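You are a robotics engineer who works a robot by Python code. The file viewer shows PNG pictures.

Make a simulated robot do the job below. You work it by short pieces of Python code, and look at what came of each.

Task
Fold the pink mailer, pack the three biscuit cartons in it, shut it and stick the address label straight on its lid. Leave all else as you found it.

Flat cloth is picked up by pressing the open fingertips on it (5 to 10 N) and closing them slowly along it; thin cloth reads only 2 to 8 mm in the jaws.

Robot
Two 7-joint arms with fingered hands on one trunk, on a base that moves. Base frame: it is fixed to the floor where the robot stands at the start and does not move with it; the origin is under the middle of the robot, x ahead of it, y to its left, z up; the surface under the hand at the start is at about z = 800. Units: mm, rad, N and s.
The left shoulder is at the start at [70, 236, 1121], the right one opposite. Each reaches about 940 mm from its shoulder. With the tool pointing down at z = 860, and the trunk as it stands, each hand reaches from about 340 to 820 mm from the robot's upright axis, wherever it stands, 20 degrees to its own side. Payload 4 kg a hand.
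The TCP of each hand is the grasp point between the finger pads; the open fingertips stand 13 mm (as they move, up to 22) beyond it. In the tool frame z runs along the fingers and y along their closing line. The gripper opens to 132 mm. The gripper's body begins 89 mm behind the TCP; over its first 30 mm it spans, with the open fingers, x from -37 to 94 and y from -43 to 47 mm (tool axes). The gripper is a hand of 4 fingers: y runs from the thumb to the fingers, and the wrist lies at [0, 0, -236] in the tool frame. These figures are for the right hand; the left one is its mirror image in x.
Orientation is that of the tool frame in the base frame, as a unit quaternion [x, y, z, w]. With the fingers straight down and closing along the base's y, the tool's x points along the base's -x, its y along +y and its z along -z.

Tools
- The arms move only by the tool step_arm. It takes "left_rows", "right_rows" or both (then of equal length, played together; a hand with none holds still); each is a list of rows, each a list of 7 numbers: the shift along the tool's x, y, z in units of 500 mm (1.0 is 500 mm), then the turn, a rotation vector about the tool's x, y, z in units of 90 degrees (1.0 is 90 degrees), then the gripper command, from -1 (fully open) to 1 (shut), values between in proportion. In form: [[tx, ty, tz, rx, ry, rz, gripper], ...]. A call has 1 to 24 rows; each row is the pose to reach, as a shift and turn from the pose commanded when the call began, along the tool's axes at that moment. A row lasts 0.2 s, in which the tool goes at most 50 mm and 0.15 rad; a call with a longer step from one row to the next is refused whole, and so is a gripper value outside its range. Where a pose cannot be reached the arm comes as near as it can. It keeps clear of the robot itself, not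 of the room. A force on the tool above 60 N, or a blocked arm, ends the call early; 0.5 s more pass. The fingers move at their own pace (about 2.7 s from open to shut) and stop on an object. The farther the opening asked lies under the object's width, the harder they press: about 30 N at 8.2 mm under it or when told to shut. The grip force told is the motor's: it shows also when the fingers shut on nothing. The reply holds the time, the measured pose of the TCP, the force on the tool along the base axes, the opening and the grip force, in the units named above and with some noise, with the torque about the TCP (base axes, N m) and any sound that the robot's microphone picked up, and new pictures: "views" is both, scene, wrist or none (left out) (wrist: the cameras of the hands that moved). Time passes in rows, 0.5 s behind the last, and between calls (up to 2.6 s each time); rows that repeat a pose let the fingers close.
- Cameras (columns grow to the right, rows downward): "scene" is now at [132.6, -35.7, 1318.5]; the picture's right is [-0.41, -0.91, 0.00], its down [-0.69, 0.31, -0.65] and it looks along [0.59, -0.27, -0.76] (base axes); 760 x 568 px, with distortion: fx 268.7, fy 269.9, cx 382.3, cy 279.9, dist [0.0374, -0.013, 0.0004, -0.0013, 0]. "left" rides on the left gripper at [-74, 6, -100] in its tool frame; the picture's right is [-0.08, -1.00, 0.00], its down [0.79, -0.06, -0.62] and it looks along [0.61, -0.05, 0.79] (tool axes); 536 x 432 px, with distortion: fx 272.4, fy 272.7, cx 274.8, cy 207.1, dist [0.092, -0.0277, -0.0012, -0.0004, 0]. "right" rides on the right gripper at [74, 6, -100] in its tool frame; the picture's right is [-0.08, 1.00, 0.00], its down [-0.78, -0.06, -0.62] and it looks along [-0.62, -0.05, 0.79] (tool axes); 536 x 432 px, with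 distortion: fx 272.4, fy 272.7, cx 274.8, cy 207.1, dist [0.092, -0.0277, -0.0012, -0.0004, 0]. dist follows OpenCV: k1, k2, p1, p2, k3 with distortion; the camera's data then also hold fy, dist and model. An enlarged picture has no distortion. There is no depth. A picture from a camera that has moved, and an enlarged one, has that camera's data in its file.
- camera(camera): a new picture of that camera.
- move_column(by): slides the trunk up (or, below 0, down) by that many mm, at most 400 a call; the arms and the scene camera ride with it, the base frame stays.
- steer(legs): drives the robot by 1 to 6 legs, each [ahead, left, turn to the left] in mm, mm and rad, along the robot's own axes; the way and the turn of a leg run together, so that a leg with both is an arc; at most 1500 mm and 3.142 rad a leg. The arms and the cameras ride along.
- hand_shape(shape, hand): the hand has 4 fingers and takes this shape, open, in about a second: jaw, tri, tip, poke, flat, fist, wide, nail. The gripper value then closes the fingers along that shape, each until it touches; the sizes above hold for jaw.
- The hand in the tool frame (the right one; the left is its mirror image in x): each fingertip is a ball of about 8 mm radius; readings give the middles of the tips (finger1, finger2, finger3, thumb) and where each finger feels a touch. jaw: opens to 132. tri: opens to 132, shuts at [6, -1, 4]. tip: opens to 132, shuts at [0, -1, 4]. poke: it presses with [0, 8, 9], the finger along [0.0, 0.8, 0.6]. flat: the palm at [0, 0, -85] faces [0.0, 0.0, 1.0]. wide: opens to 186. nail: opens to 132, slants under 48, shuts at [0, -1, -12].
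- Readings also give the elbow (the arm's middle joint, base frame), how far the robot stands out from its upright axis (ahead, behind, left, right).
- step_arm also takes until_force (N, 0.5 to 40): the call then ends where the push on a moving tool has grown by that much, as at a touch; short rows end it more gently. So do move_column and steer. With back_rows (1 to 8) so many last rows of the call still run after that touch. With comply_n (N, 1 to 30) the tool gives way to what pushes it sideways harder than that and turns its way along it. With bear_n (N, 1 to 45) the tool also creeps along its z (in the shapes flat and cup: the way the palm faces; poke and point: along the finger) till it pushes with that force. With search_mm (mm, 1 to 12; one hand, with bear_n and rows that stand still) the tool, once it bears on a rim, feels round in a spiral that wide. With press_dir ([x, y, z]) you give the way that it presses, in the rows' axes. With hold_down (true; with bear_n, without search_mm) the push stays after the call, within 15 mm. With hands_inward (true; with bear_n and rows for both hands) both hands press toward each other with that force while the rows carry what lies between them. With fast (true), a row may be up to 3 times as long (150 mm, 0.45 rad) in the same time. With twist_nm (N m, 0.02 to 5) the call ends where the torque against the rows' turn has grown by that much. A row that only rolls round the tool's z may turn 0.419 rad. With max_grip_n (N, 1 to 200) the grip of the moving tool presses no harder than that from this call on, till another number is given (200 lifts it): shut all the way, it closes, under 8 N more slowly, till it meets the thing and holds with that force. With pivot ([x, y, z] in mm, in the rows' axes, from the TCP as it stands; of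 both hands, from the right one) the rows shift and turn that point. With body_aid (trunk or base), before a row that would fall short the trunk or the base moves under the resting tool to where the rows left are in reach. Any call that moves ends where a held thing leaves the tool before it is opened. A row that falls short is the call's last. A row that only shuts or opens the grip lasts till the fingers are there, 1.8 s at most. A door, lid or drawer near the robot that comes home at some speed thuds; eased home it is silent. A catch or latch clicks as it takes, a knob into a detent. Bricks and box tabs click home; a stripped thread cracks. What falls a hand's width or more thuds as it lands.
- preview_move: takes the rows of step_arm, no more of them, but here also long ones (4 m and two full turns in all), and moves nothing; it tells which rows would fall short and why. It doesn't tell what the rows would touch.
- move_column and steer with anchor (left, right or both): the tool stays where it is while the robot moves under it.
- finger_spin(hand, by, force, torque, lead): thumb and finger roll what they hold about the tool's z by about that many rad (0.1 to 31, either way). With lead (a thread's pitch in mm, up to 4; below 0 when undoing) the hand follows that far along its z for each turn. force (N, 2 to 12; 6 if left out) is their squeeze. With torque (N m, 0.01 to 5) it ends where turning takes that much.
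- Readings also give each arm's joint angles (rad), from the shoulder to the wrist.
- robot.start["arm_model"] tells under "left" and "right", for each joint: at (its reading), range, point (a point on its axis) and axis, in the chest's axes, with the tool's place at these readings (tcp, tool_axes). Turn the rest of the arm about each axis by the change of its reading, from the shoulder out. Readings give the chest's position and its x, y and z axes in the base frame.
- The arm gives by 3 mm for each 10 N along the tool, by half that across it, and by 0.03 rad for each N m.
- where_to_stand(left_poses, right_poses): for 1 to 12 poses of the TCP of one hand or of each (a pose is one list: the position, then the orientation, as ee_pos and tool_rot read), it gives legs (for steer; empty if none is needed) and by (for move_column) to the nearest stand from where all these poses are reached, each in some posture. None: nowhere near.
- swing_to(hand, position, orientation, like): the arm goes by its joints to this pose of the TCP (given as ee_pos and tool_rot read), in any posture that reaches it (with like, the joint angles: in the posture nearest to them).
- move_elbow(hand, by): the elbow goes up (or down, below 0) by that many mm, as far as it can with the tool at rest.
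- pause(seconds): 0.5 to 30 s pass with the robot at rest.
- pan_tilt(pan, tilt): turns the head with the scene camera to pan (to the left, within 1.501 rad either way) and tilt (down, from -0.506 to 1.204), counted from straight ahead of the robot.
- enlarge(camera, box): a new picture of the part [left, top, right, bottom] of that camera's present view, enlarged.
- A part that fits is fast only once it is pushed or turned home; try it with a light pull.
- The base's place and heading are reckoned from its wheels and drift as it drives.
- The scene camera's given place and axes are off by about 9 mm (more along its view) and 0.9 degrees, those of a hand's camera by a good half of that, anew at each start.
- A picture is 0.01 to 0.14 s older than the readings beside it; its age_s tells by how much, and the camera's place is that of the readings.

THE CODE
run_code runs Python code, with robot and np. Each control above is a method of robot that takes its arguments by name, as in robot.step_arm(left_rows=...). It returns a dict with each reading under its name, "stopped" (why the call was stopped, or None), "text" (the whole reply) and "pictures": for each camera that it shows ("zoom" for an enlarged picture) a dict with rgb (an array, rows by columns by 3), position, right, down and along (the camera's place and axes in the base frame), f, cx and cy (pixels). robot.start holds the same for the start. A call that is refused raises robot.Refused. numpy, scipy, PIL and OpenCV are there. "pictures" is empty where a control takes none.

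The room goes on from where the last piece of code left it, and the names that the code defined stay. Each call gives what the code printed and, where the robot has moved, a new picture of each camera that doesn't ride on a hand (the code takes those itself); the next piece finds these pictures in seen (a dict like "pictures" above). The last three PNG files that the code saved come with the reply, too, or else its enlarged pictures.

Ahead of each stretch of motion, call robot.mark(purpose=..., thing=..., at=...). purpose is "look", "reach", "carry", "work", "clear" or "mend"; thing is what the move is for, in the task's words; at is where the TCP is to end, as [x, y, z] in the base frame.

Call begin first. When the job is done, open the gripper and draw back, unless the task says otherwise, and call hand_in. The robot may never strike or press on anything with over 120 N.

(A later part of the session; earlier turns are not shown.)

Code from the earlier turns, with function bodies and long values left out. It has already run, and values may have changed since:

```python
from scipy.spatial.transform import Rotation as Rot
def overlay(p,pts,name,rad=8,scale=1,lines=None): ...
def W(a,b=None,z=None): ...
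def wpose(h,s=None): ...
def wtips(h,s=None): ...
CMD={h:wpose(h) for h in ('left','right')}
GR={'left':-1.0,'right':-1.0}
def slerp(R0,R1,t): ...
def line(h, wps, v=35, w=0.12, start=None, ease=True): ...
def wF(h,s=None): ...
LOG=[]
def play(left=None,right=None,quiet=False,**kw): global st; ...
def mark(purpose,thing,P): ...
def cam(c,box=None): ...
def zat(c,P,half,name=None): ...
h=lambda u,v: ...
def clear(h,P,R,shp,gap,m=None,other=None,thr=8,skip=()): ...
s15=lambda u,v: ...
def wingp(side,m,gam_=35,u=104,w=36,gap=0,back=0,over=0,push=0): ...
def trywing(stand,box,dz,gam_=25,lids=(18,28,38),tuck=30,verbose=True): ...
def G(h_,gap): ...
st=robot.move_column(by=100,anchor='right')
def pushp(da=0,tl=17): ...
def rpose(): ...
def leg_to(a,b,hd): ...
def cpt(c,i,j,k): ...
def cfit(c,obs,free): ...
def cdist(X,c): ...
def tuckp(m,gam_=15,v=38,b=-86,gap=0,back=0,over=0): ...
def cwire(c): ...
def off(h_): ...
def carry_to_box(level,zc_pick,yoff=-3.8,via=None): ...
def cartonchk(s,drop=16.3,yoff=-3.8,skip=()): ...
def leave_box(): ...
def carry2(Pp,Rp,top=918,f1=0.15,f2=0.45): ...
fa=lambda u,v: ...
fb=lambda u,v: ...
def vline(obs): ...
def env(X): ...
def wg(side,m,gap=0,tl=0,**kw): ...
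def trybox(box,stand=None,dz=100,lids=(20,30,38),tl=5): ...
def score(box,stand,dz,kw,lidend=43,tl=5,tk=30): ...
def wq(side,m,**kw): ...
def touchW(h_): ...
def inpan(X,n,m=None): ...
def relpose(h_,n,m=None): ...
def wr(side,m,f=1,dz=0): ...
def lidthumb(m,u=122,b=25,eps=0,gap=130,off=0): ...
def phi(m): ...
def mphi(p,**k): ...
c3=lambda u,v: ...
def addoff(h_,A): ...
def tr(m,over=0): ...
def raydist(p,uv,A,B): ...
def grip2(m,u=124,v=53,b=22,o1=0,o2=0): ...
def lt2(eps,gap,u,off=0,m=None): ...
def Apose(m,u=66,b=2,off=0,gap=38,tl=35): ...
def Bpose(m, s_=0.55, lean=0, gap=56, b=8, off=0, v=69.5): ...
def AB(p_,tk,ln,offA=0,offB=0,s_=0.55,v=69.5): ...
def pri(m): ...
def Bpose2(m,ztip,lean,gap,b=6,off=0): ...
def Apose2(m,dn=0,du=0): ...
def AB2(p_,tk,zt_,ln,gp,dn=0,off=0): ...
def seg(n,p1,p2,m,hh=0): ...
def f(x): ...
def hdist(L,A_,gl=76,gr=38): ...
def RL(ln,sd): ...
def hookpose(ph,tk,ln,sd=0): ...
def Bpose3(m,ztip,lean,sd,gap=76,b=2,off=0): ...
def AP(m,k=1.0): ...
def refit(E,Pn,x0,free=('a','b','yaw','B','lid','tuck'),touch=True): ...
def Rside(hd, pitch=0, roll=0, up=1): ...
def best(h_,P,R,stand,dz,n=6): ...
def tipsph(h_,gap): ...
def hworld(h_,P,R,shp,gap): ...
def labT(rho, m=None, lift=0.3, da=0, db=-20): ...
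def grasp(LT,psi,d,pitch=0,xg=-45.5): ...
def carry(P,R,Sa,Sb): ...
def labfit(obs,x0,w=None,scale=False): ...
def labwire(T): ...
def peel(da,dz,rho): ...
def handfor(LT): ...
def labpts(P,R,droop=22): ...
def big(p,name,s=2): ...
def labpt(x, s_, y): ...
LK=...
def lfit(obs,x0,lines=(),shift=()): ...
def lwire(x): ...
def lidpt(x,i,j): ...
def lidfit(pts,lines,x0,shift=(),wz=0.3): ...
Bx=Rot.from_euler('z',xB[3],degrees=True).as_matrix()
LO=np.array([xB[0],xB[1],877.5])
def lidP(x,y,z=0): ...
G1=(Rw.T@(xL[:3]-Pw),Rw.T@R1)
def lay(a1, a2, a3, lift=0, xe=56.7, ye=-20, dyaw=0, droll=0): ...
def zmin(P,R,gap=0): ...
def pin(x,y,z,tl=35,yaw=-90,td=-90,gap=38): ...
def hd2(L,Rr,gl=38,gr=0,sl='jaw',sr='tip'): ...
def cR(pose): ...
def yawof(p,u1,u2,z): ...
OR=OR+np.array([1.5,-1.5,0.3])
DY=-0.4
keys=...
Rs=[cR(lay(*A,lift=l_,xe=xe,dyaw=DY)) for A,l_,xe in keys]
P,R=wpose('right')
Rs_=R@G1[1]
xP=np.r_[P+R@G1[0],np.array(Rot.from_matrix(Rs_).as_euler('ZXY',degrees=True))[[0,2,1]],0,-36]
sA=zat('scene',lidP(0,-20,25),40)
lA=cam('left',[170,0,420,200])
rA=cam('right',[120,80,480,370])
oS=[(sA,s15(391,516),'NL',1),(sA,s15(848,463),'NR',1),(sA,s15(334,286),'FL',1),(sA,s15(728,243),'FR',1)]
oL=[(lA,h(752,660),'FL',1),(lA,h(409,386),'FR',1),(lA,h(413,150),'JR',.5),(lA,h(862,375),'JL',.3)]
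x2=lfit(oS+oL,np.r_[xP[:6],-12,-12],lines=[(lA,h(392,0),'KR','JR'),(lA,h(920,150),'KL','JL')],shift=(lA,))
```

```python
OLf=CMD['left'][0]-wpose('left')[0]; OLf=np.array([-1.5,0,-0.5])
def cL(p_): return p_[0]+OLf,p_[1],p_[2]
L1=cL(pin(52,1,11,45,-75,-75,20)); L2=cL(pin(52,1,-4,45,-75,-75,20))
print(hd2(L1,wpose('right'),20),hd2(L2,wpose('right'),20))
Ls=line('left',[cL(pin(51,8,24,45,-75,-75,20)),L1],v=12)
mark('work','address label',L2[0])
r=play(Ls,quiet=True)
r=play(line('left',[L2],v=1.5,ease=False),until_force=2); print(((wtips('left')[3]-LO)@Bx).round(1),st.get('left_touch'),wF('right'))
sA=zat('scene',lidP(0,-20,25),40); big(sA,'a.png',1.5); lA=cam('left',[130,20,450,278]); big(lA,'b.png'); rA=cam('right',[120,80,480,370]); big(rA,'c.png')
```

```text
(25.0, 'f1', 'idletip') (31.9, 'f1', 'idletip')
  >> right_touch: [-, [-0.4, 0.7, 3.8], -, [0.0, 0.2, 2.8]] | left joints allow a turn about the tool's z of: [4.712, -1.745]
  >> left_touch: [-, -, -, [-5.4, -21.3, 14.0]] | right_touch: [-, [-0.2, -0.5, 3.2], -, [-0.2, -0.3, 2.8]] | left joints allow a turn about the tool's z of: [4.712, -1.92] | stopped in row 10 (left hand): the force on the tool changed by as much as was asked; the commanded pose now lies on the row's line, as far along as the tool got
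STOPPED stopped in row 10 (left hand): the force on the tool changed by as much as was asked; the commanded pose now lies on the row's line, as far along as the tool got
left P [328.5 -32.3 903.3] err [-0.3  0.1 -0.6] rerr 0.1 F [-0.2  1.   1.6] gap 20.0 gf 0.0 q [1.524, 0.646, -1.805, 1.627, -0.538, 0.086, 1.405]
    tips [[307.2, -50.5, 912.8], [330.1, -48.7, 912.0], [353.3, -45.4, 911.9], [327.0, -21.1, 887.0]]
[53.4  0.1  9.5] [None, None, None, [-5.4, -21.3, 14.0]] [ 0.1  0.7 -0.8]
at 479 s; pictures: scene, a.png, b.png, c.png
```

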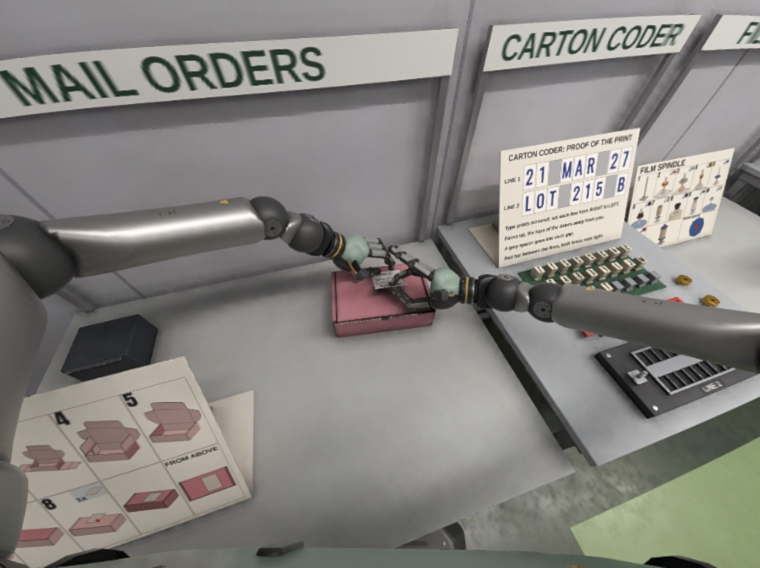

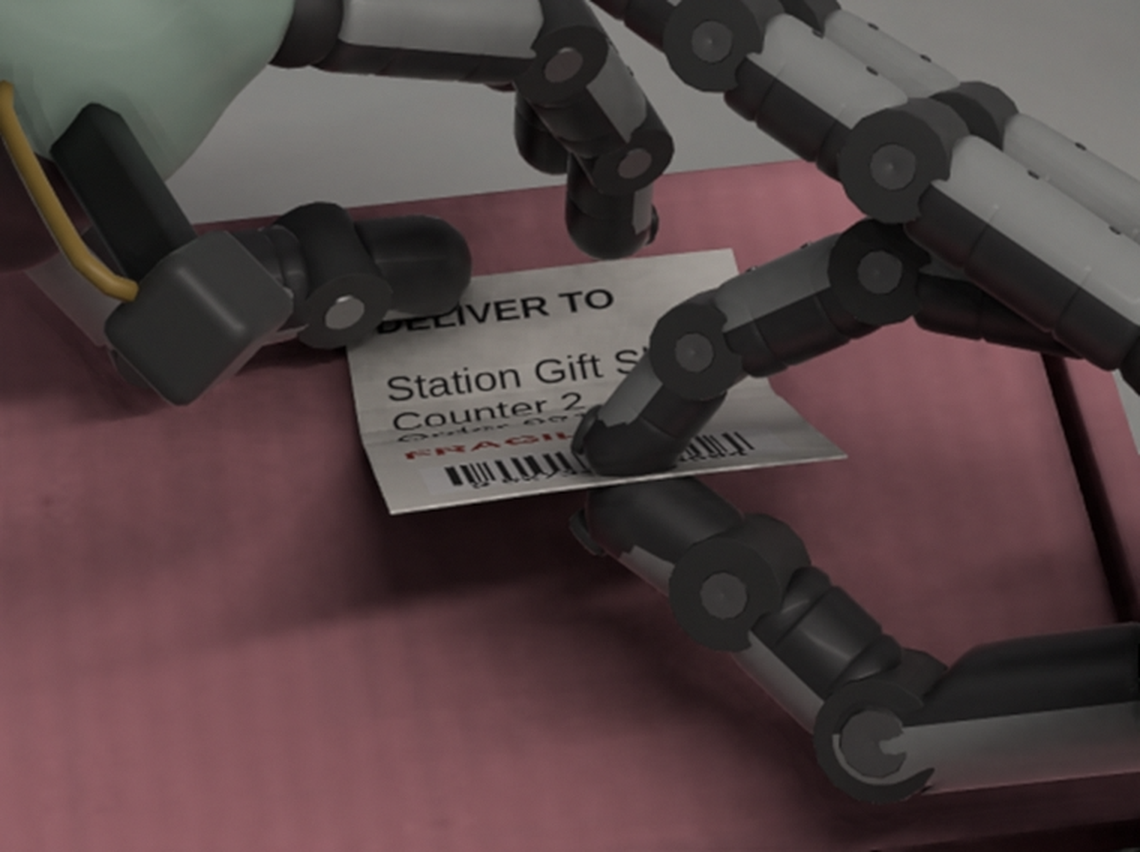

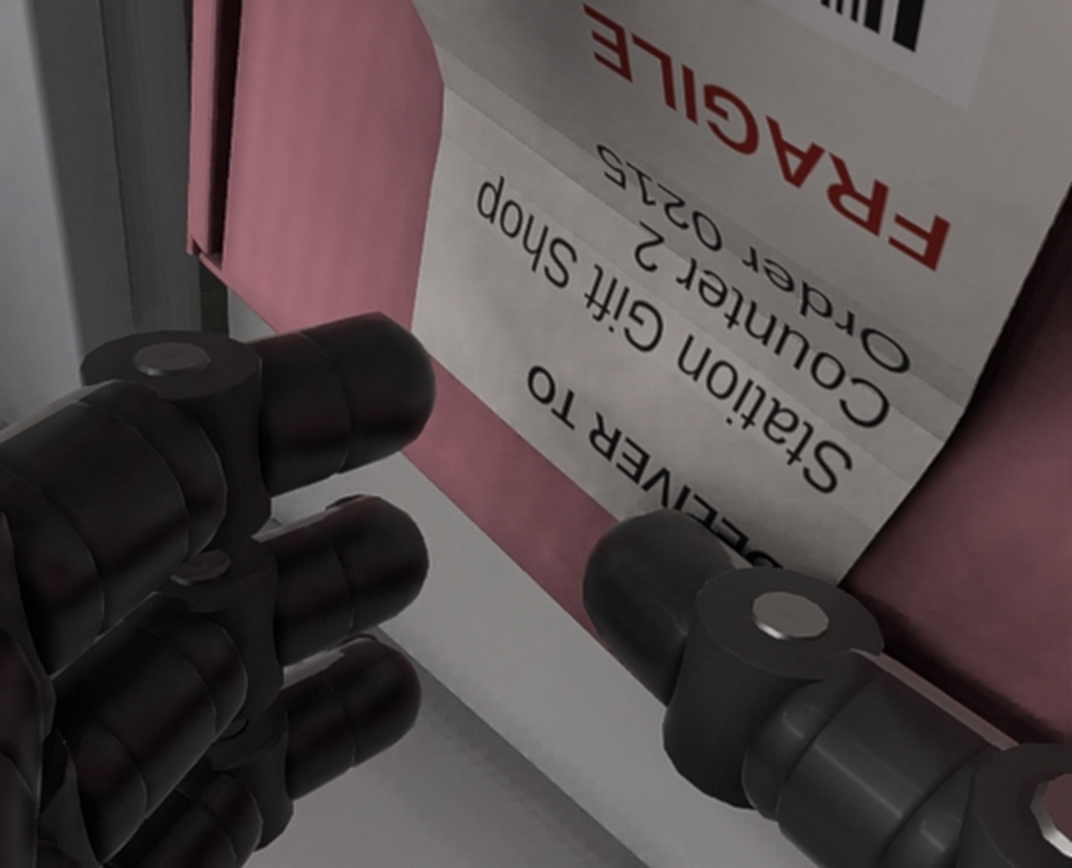

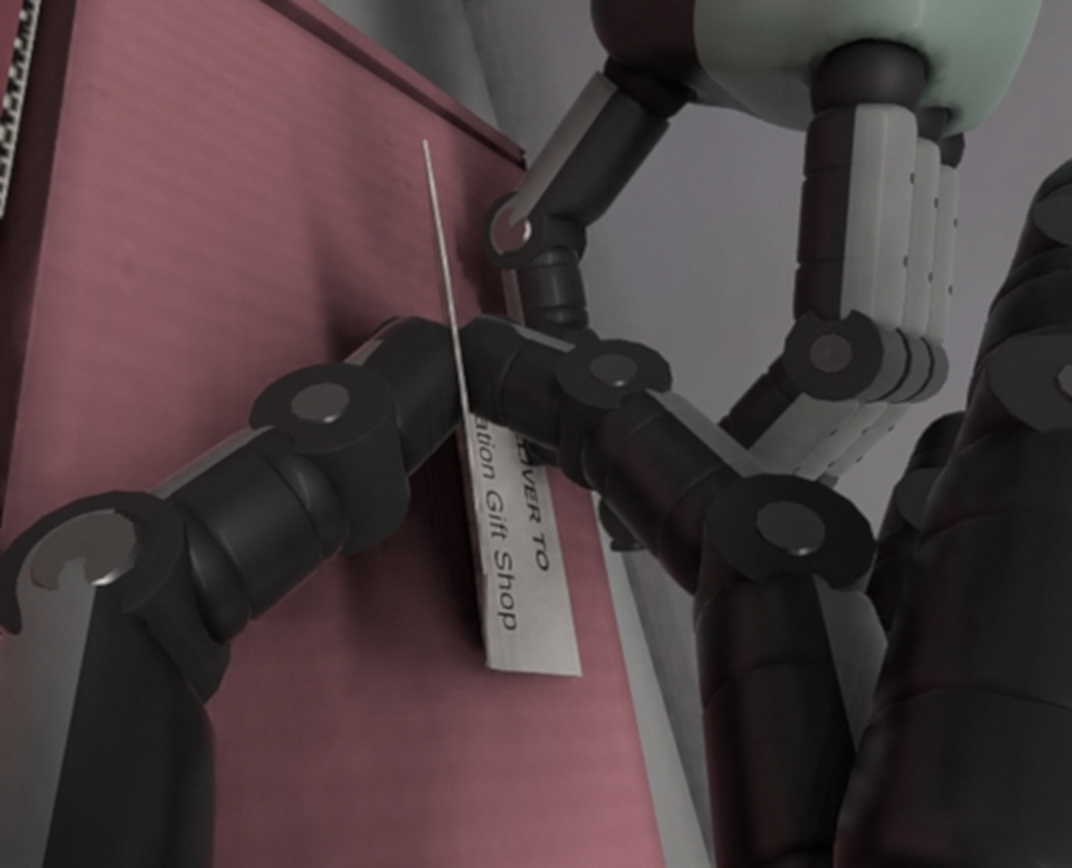

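```python
print('scene label',yawof(sA,s15(472,276.5),s15(732,248),877.8),'lid',yawof(sA,s15(200,221.5),s15(798,160),877.5))
print('left label',yawof(lA,h(440,365),h(616,520),877.8),'lid',yawof(lA,h(230,287),h(590,628),877.5))
print('left: label right edge',yawof(lA,h(443,95),h(413,325),877.8),'lid right edge',yawof(lA,h(240,0),h(223,258),877.5))
print('right label',yawof(rA,h(581,675),h(565,560),877.8),'lid',yawof(rA,h(664,868),h(593,490),877.5))
```

```text
scene label (np.float64(-7.63), array([58.8, -9.9,  0.3]), array([ 59. , -60.2,   0.3])) lid (np.float64(-8.0), array([80.6, 40. ,  0. ]), array([ 80.1, -77.1,   0. ]))
left label (np.float64(-7.34), array([ 58.4, -52.6,   0.3]), array([ 58.1, -13.1,   0.3])) lid (np.float64(-7.08), array([  79.8, -111. ,    0. ]), array([78.5, -9.1,  0. ]))
left: label right edge (np.float64(88.64), array([ 22.6, -64. ,   0.3]), array([ 56. , -60.2,   0.3])) lid right edge (np.float64(80.63), array([  29.8, -112.6,    0. ]), array([  75.2, -113.8,    0. ]))
right label (np.float64(-10.97), array([ 63.1, -55.6,   0.3]), array([ 64.7, -26.1,   0.3])) lid (np.float64(-8.52), array([ 84.6, -99.9,   0. ]), array([85.8, -2.3,  0. ]))
at 479 s; pictures: none, as the robot has not moved
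```

```python
P,R=CMD['right']; g=G('right',16)
Rs=[(P,R,g),(P+Bx@[0,0,1],R,g),(P+Bx@[-3,-1,2],R,g)]
Rs+=line('right',[(P+Bx@[-26,-16,8],R,g),(P+Bx@[-48,-55,45],R,g),(P+Bx@[-50,-85,95],R,g)],v=18,start=Rs[-1])
PLc,RLc=CMD['left']; Ls=[(PLc+[0,0,-min(4.5,0.5+1.0*i)],RLc,GR['left']) for i in range(len(Rs))]
for s_ in Rs: print(((s_[0]-LO)@Bx).round(),clear('right',s_[0],s_[1],'tip',16,thr=8),hd2(CMD['left'],s_,20,16)[0],end=' | ')
mark('clear','address label',Rs[-1][0])
r=play(Ls,Rs); print(st.get('left_touch'),st.get('right_touch'))
sA=zat('scene',lidP(0,-20,15),40); big(sA,'a.png',1.5); lA=cam('left'); big(lA,'b.png'); rA=cam('right'); big(rA,'c.png')
```

```text
[-30. -32.  49.] {'F:th1': 7.9, 'lid:th1': 6.9, 'tuck:th1': 6.9} 29.8 | [-30. -32.  50.] {'lid:th1': 7.9, 'tuck:th1': 7.9} 30.3 | [-33. -33.  51.] {} 31.1 | [-43. -39.  54.] {} 37.4 | [-53. -46.  56.] {} 45.9 | [-60. -55.  64.] {} 59.1 | [-66. -66.  74.] {} 73.7 | [-73. -77.  85.] {} 84.9 | [-78. -88.  97.] {} 96.6 | [-79. -97. 111.] {} 105.9 | [ -79. -104.  123.] {} 115.3 | [ -80. -111.  134.] {} 123.4 | [ -80. -117.  144.] {} 130.5 |   >> left_touch: [-, -, -, [4.0, -23.7, 13.0]] | right_touch: [-, -, -, [2.7, -10.8, 7.1]] | left joints allow a turn about the tool's z of: [4.712, -1.92] | right joints allow a turn about the tool's z of: [1.222, -4.887]
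left P [329.7 -32.8 903.2] err [ 0.9 -0.4  3.8] rerr 0.1 F [-0.6  0.5  8.1] gap 20.9 gf 0.2 q [1.52, 0.646, -1.805, 1.62, -0.536, 0.086, 1.4]
    tips [[308.3, -51.0, 912.6], [331.2, -49.2, 911.9], [354.5, -46.0, 911.9], [327.9, -20.7, 887.2]]
right P [ 178.4 -115.9 1021.2] err [-0.5  2.8 -0.4] rerr 0.2 F [-0.   0.4  0.7] gap 16.2 gf 0.1 q [1.333, 1.26, -1.707, 2.016, -0.08, 0.513, 1.843]
    tips [[220.5, -125.3, 1110.5], [190.6, -114.4, 1032.9], [249.0, -154.7, 1089.0], [168.4, -110.0, 1005.1]]
[None, None, None, [4.0, -23.7, 13.0]] [None, None, None, [2.7, -10.8, 7.1]]
at 484 s; pictures: scene, a.png, b.png, c.png
```

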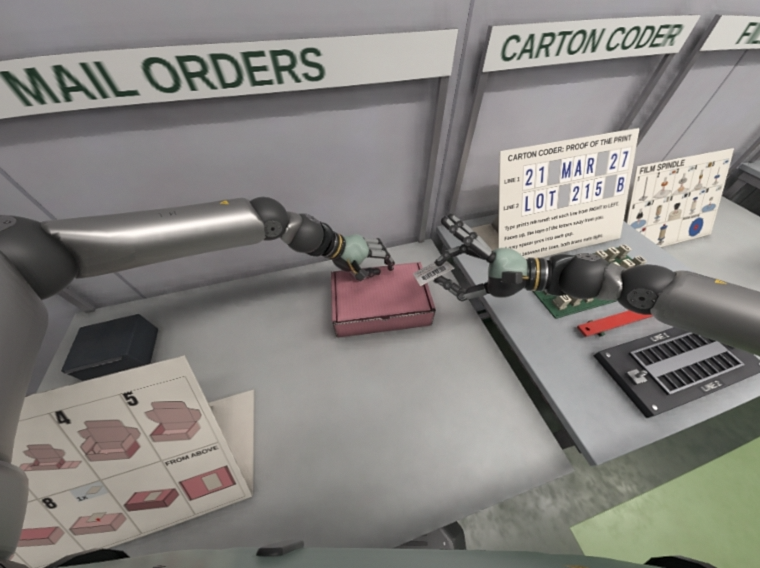

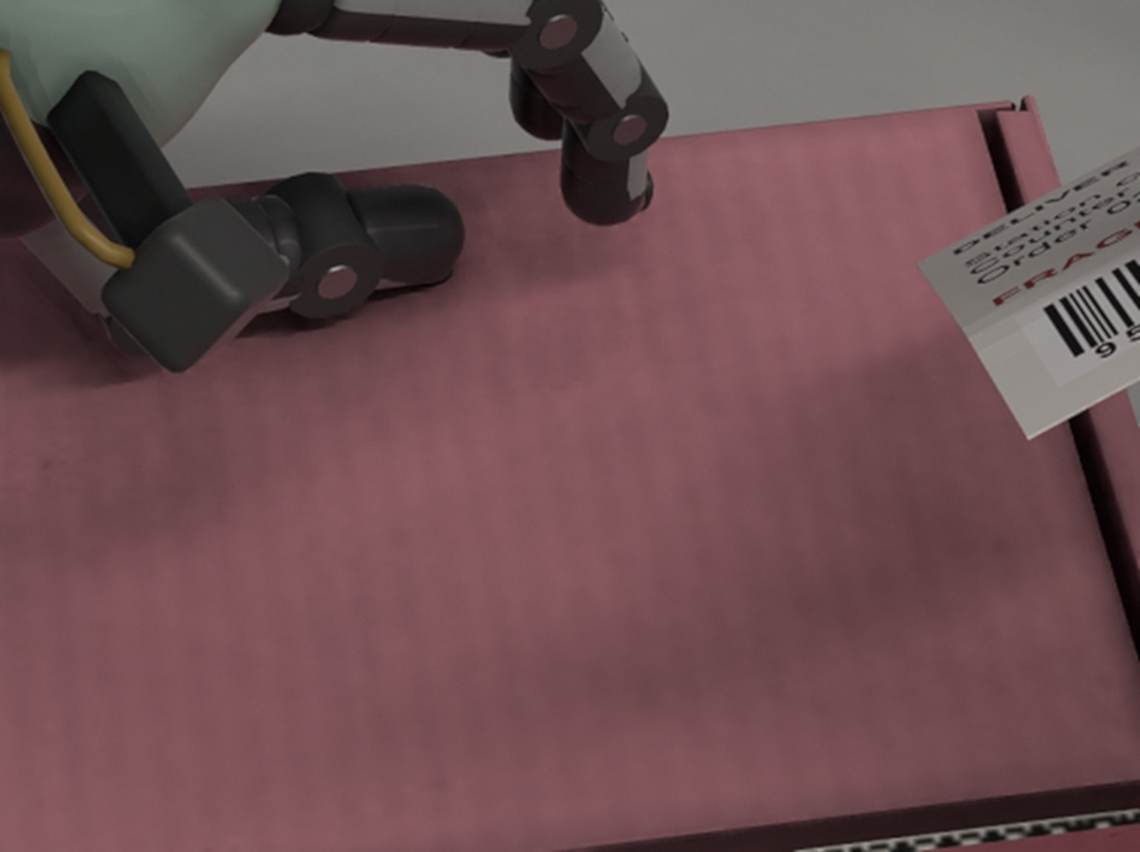

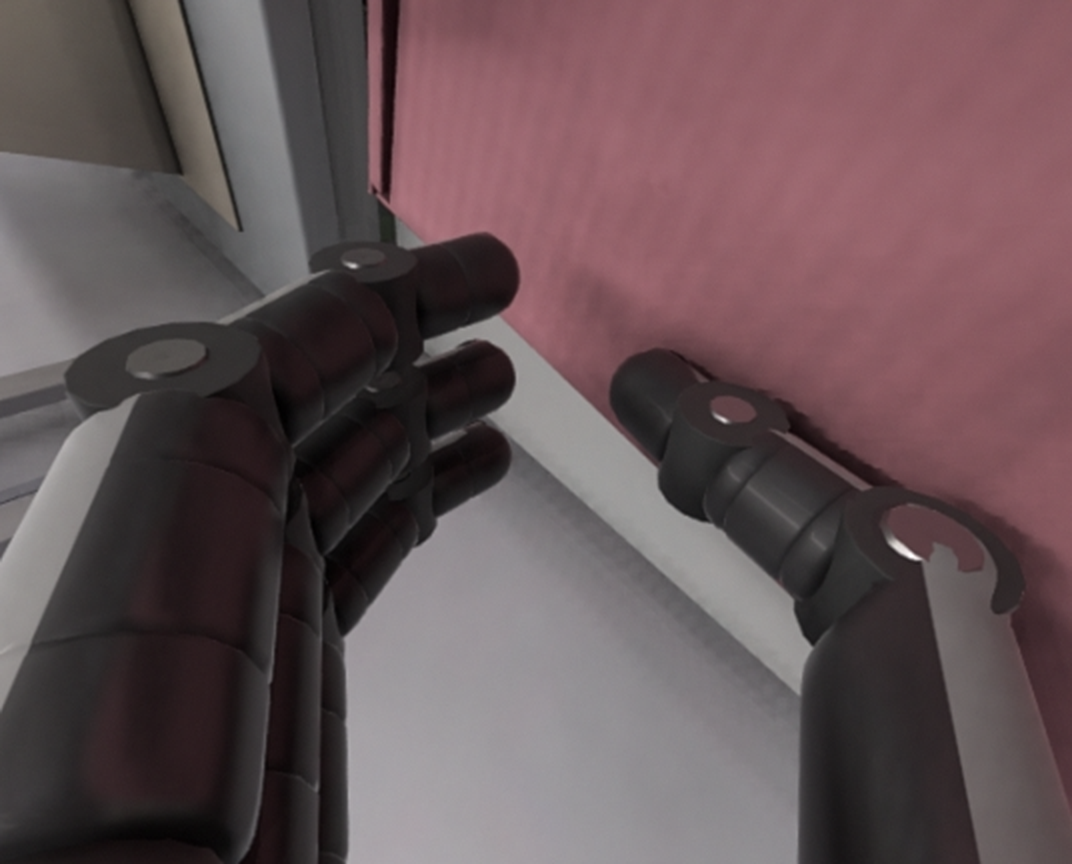

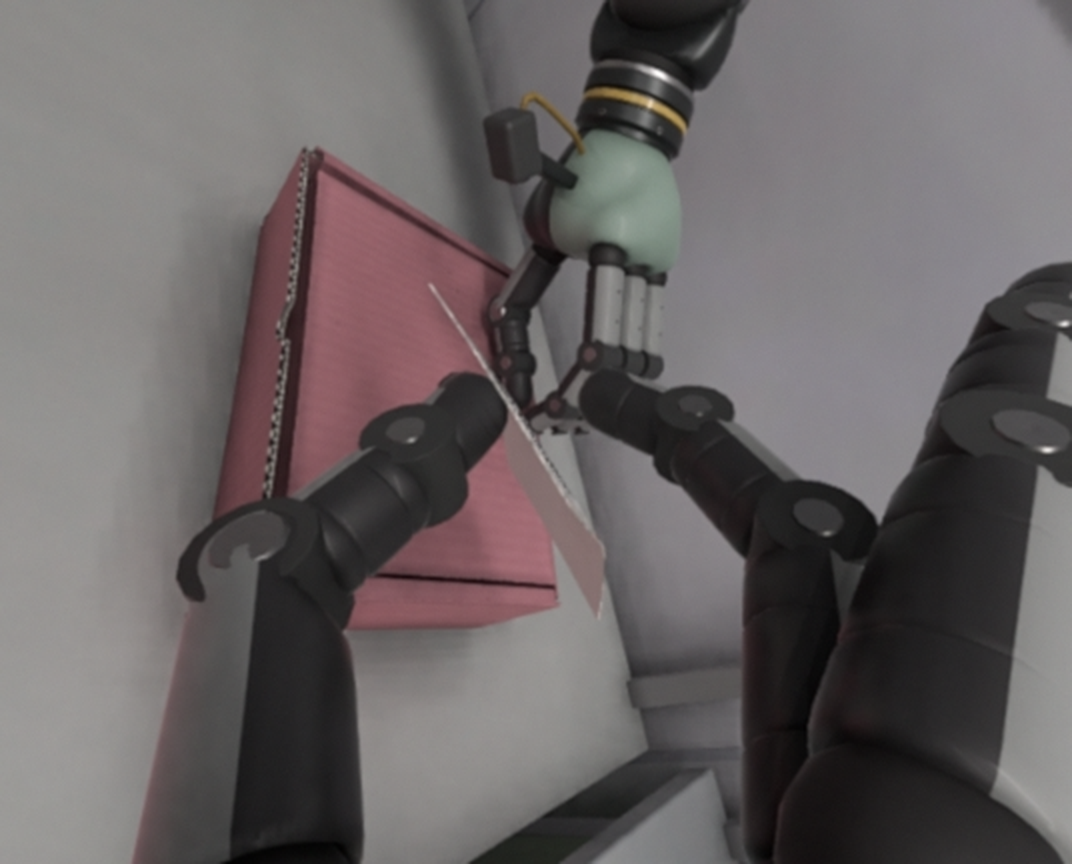

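```python
P,R=wpose('right'); tW=touchW('right')[0]; print(tW)
sA=zat('scene',tW+[15,0,0],32); overlay(sA,np.array([W(tW)]),'a.png',scale=1.5,rad=1.5); rA=cam('right',[170,120,390,320]); overlay(rA,np.array([W(tW)]),'c.png',scale=2,rad=1.5)
print(st['text'])
for l in LOG[-3:]: print(l['right_contact_force'],l['left_contact_force'],l.get('sound'))
```

```text
[ 173.7 -106.7 1013. ]
clock: 483.9
left_ee_pos: [685.6, -552.4, 903.2]
left_tool_rot: [0.917, -0.111, -0.044, 0.379]
left_contact_force: [-0.4, 0.7, 8.1]
left_moment: [0.07, -0.07, -0.01]
left_finger_gap: 20.9
left_finger_force: 0.2
left_shape: wide
left_fingertips: [[-23.4, 17.6, 4.1], [-0.5, 17.8, 5.4], [23.0, 17.5, 5.3], [-0.3, -20.0, 2.7]]
left_touch: [-, -, -, [4.0, -23.7, 13.0]]
left_joint angles: [1.52, 0.646, -1.805, 1.62, -0.536, 0.086, 1.4]
left_elbow: [716.9, -62.0, 1202.8]
right_ee_pos: [514.7, -576.0, 1021.2]
right_tool_rot: [0.548, 0.552, 0.624, 0.076]
right_contact_force: [0.1, 0.4, 0.7]
right_moment: [-0.03, 0.01, -0.01]
right_finger_gap: 16.2
right_finger_force: 0.1
right_shape: tip
right_fingertips: [[22.9, 96.3, -5.6], [0.3, 16.2, 4.9], [-22.5, 102.2, -11.5], [-0.5, -19.6, 3.3]]
right_touch: [-, -, -, [2.7, -10.8, 7.1]]
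right_joint angles: [1.333, 1.26, -1.707, 2.016, -0.08, 0.513, 1.843]
right_elbow: [-8.1, -735.3, 1188.0]
left joints allow a turn about the tool's z of: [4.712, -1.92]
right joints allow a turn about the tool's z of: [1.222, -4.887]
trunk travel left (down, up): [-704.0, 236.0]
robot x, y, heading: [175.5, -169.2, -0.654]
stands out: [680.0, 288.0, 497.0, 631.0]
chest position: [172.8, -174.1, 1223.4]
chest axes: [[0.7933, -0.6088, -0.0025], [0.6088, 0.7933, 0.0007], [0.0016, -0.0021, 1.0]]
head pan, tilt: [0.002, 0.878]
[0.0, -0.1, 0.6] [0.3, -0.4, -1.0] None
[0.3, 0.6, -0.8] [0.2, 1.0, 1.6] None
[0.1, 0.4, 0.7] [-0.4, 0.7, 8.1] None
at 484 s; pictures: a.png, c.png
```

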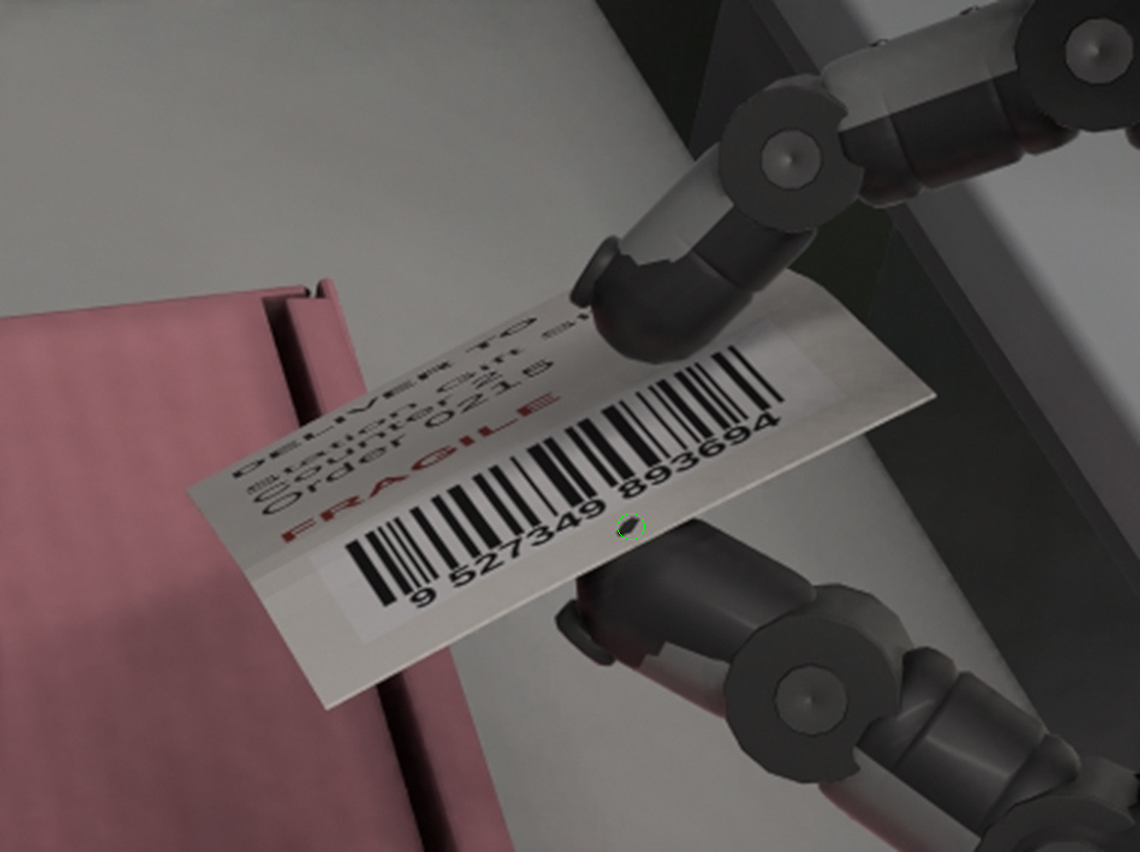

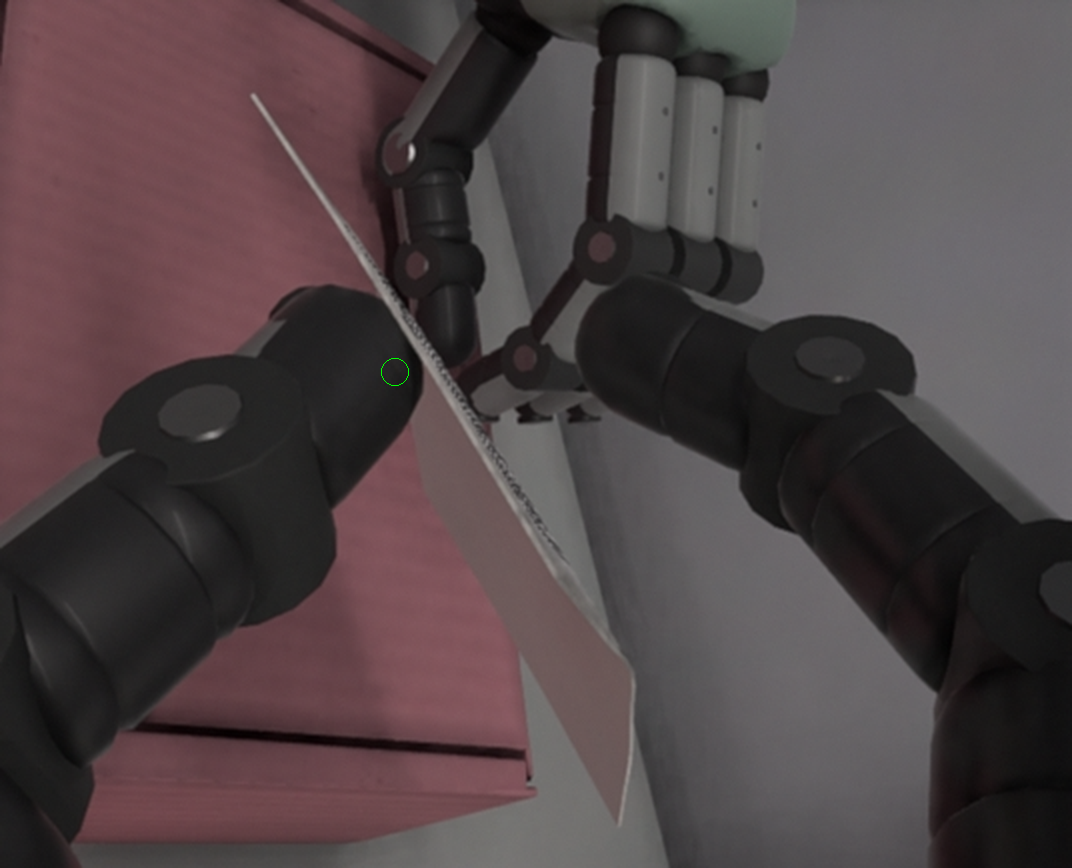

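```python
P,R=CMD['right']
mark('mend','address label',P)
r=play(None,[(P,R,1.0)]*3,max_grip_n=10); print(st.get('right_touch'),st['right_fingertips'])
tW=wtips('right')[[1,3]].mean(0)
sA=zat('scene',tW+[15,0,0],32); overlay(sA,np.array([W(tW)]),'a.png',scale=1.5,rad=1.5); rA=cam('right',[120,80,420,322]); big(rA,'c.png')
```

```text
>> left_mean force: [-0.49, 1.17, 7.42] | left_touch: [-, -, -, [4.8, -22.0, 13.6]] | right_mean force: [0.1, 0.11, 0.0] | right_touch: [-, [-0.1, -4.9, 3.3], -, [0.2, -6.1, 3.5]] | right joints allow a turn about the tool's z of: [1.222, -4.887]
right P [ 178.4 -115.5 1021.3] err [-0.5  3.2 -0.3] rerr 0.2 F [-0.3 -0.6 -1. ] gap 3.1 gf 8.8 q [1.333, 1.26, -1.707, 2.016, -0.08, 0.513, 1.843]
    tips [[217.4, -118.8, 1101.6], [181.5, -112.8, 1021.2], [243.9, -140.5, 1071.8], [172.2, -110.7, 1011.4]]
[None, [-0.1, -4.9, 3.3], None, [0.2, -6.1, 3.5]] [[22.6, 86.4, -0.1], [-0.6, 1.4, 3.8], [-22.7, 83.4, 1.2], [0.3, -12.3, 3.0]]
at 486 s; pictures: scene, a.png, c.png
```

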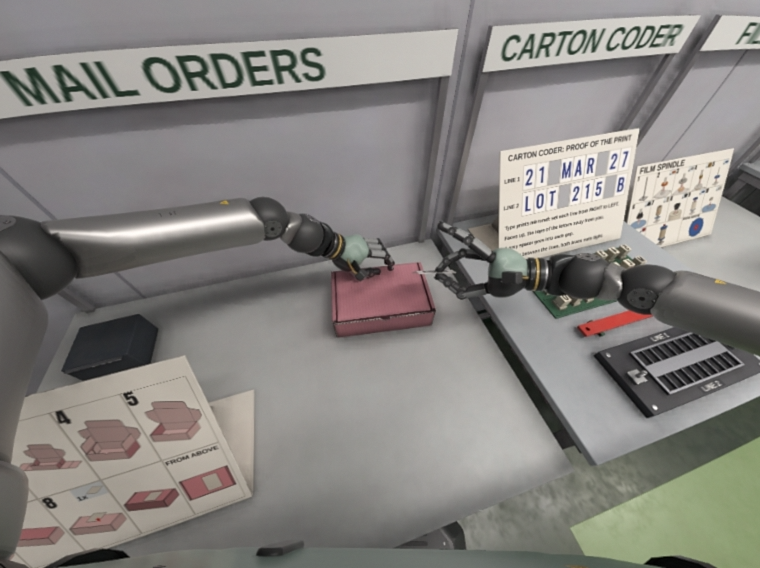

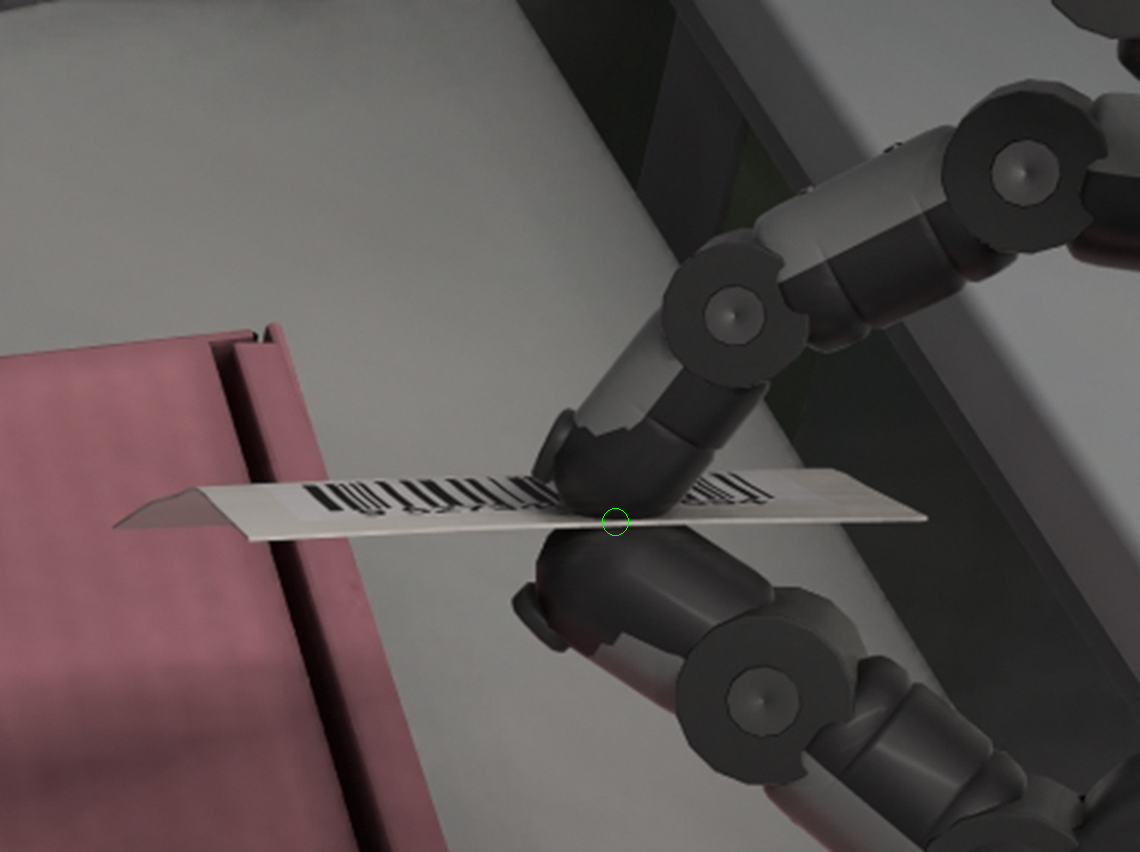

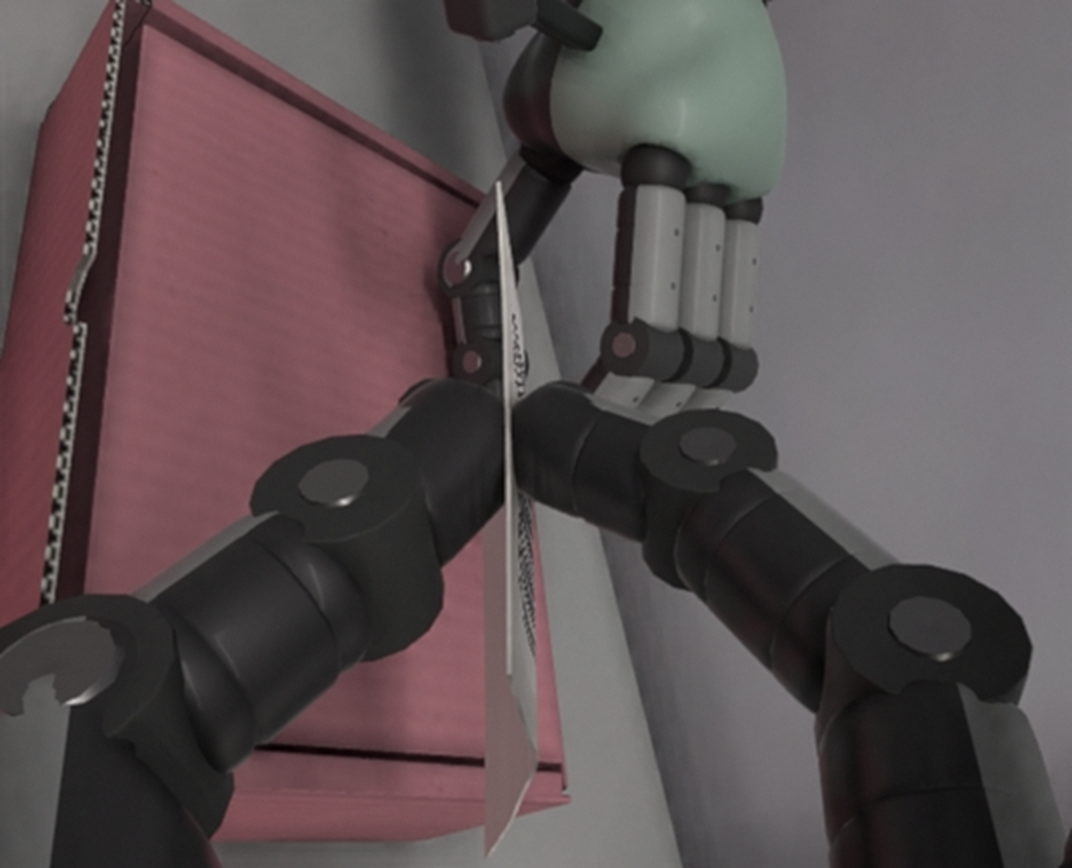

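```python
oS=[(sA,s15(248,540),'NL',1),(sA,s15(927,518),'NR',1),(sA,s15(198,487),'KL',.6),(sA,s15(833,469),'KR',.6),(sA,s15(113,527),'FL',1)]
oR=[(rA,h(499,183),'NL',1),(rA,h(510,672),'NR',.7),(rA,h(537,755),'KR',.5),(rA,h(487,860),'FR',1)]
Pw,Rw=wpose('right'); x0=np.r_[Pw+Rw@G1[0],-8,40,5,11,8]
xL=lfit(oS+oR,x0,shift=(rA,))
R1=Rot.from_euler('ZXY',[xL[3],xL[5],xL[4]],degrees=True).as_matrix()
G1old=G1; G1=(Rw.T@(xL[:3]-Pw),Rw.T@R1); print(G1[0],G1old[0]); print('pinch on label',(tW-xL[:3])@R1)
for A in ((24,35.5,44.5),(41,41,5),(45,40,0),(48,38,0),(42,42,0)):
    P,R,_=lay(*A); print(A,((P-LO)@Bx).round(1),zmin(P,R,3),[hd2(pin(x,y,0,45,-75,-75,20),(P,R),20) for x,y in ((40,0),(40,-10),(30,0))])
```

```text
[ 175.  -107.1 1018.6  -13.5   39.4    0.1   10.1    5.2    1.6   -6.3] 
 res [ 0.1 -0.1 -0.4  0.  -0.   0.1 -0.3 -0.   0.2 -0.  -0.1 -0.4  0.   0.3  0.1  0.6 -0.  -0.   0.2 -0.9 -0.1]
[ 4.8 -5.6  5.9] [ 8.9 -1.6  4.3]
pinch on label [ 3.7 -4.1  0.1]
(24, 35.5, 44.5) [-31.2 -27.3  67.8] [np.float64(48.0), np.float64(36.0), np.float64(17.2)] [(27.6, 'f1', 'f0'), (25.1, 'f1', 'f0'), (18.4, 'f1', 'f0')]
(41, 41, 5) [-32.7 -27.3  55.5] [np.float64(37.1), np.float64(28.6), np.float64(16.4)] [(22.2, 'f1', 'f0'), (19.5, 'f1', 'idletip'), (12.6, 'f1', 'f0')]
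(45, 40, 0) [-31.3 -27.3  53.2] [np.float64(35.3), np.float64(27.8), np.float64(17.2)] [(19.3, 'f1', 'f0'), (14.9, 'f1', 'idletip'), (9.7, 'f1', 'f0')]
(48, 38, 0) [-30.6 -27.3  53.3] [np.float64(35.8), np.float64(28.9), np.float64(19.7)] [(17.7, 'f1', 'f0'), (13.6, 'f1', 'idletip'), (8.1, 'f1', 'f0')]
(42, 42, 0) [-31.9 -27.3  53.1] [np.float64(34.8), np.float64(26.6), np.float64(14.7)] [(21.0, 'f1', 'f0'), (16.9, 'f1', 'idletip'), (11.3, 'f1', 'f0')]
at 486 s; pictures: none, as the robot has not moved
```

```python
OR=np.array([0.7,-2.6,0.1]); dRr=CMD['right'][1]@wpose('right')[1].T
A0=cR(lay(24,35,42,lift=10,xe=57)); L0=cL(pin(40,40,42,45,-75,-75,20))
P,R=CMD['right']
Rs=line('right',[(A0[0]+Bx@[-12,-22,38],slerp(R,A0[1],0.8)),A0],v=14,w=0.04); Rs=[(a_,b_,1.0) for a_,b_,_ in Rs]
Ls=line('left',[(CMD['left'][0]+[0,0,18],None),L0],v=14)
Ls=Ls+[Ls[-1]]*(len(Rs)-len(Ls)); print(len(Rs),[hd2(a_,b_,20)[0] for a_,b_ in zip(Ls,Rs)])
mark('mend','address label',lay(39,36,0)[0])
r=play(Ls,Rs)
def xpred(k1,k2):
    P,R=wpose('right'); Rs_=R@G1[1]; return np.r_[P+R@G1[0],np.array(Rot.from_matrix(Rs_).as_euler('ZXY',degrees=True))[[0,2,1]],k1,k2]
xP=xpred(11,7); print(xP)
sA=zat('scene',lidP(0,-20,35),40); overlay(sA,None,'a.png',scale=1.5,lines=lwire(xP))
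lA=cam('left',[170,0,420,200]); overlay(lA,None,'b.png',scale=2,lines=lwire(xP))
rA=cam('right',[120,80,420,322]); overlay(rA,None,'c.png',scale=2,lines=lwire(xP))
```

```text
11 [120.8, 111.8, 106.3, 97.4, 87.3, 76.3, 64.6, 56.6, 50.4, 46.1, 43.2]
  >> right_touch: [-, [-0.1, -3.2, 2.7], -, [-0.3, -5.3, 3.1]] | left joints allow a turn about the tool's z of: [4.712, -1.745] | right joints allow a turn about the tool's z of: [1.571, -4.887]
left P [319.6   9.  943.8] err [ 0.5 -0.  -1.2] rerr 0.2 F [-0.8  1.  -0.1] gap 20.4 gf 0.0 q [1.611, 0.78, -1.801, 1.766, -0.59, 0.112, 1.436]
    tips [[298.3, -9.2, 953.3], [321.1, -7.3, 952.5], [344.4, -4.1, 952.4], [317.8, 20.1, 926.4]]
right P [236.5 -35.9 952.6] err [-2.6  3.4 -1.4] rerr 0.4 F [0.1 0.3 0.2] gap 1.9 gf 9.6 q [1.225, 0.918, -1.792, 1.77, 0.127, 0.496, 1.546]
    tips [[252.4, -26.9, 1031.6], [237.8, -32.8, 952.8], [287.2, -50.3, 1014.6], [232.7, -32.2, 941.1]]
[233.2 -28.  948.5  -7.7  24.1  -0.3  11.    7. ]
at 489 s; pictures: scene, a.png, b.png, c.png
```

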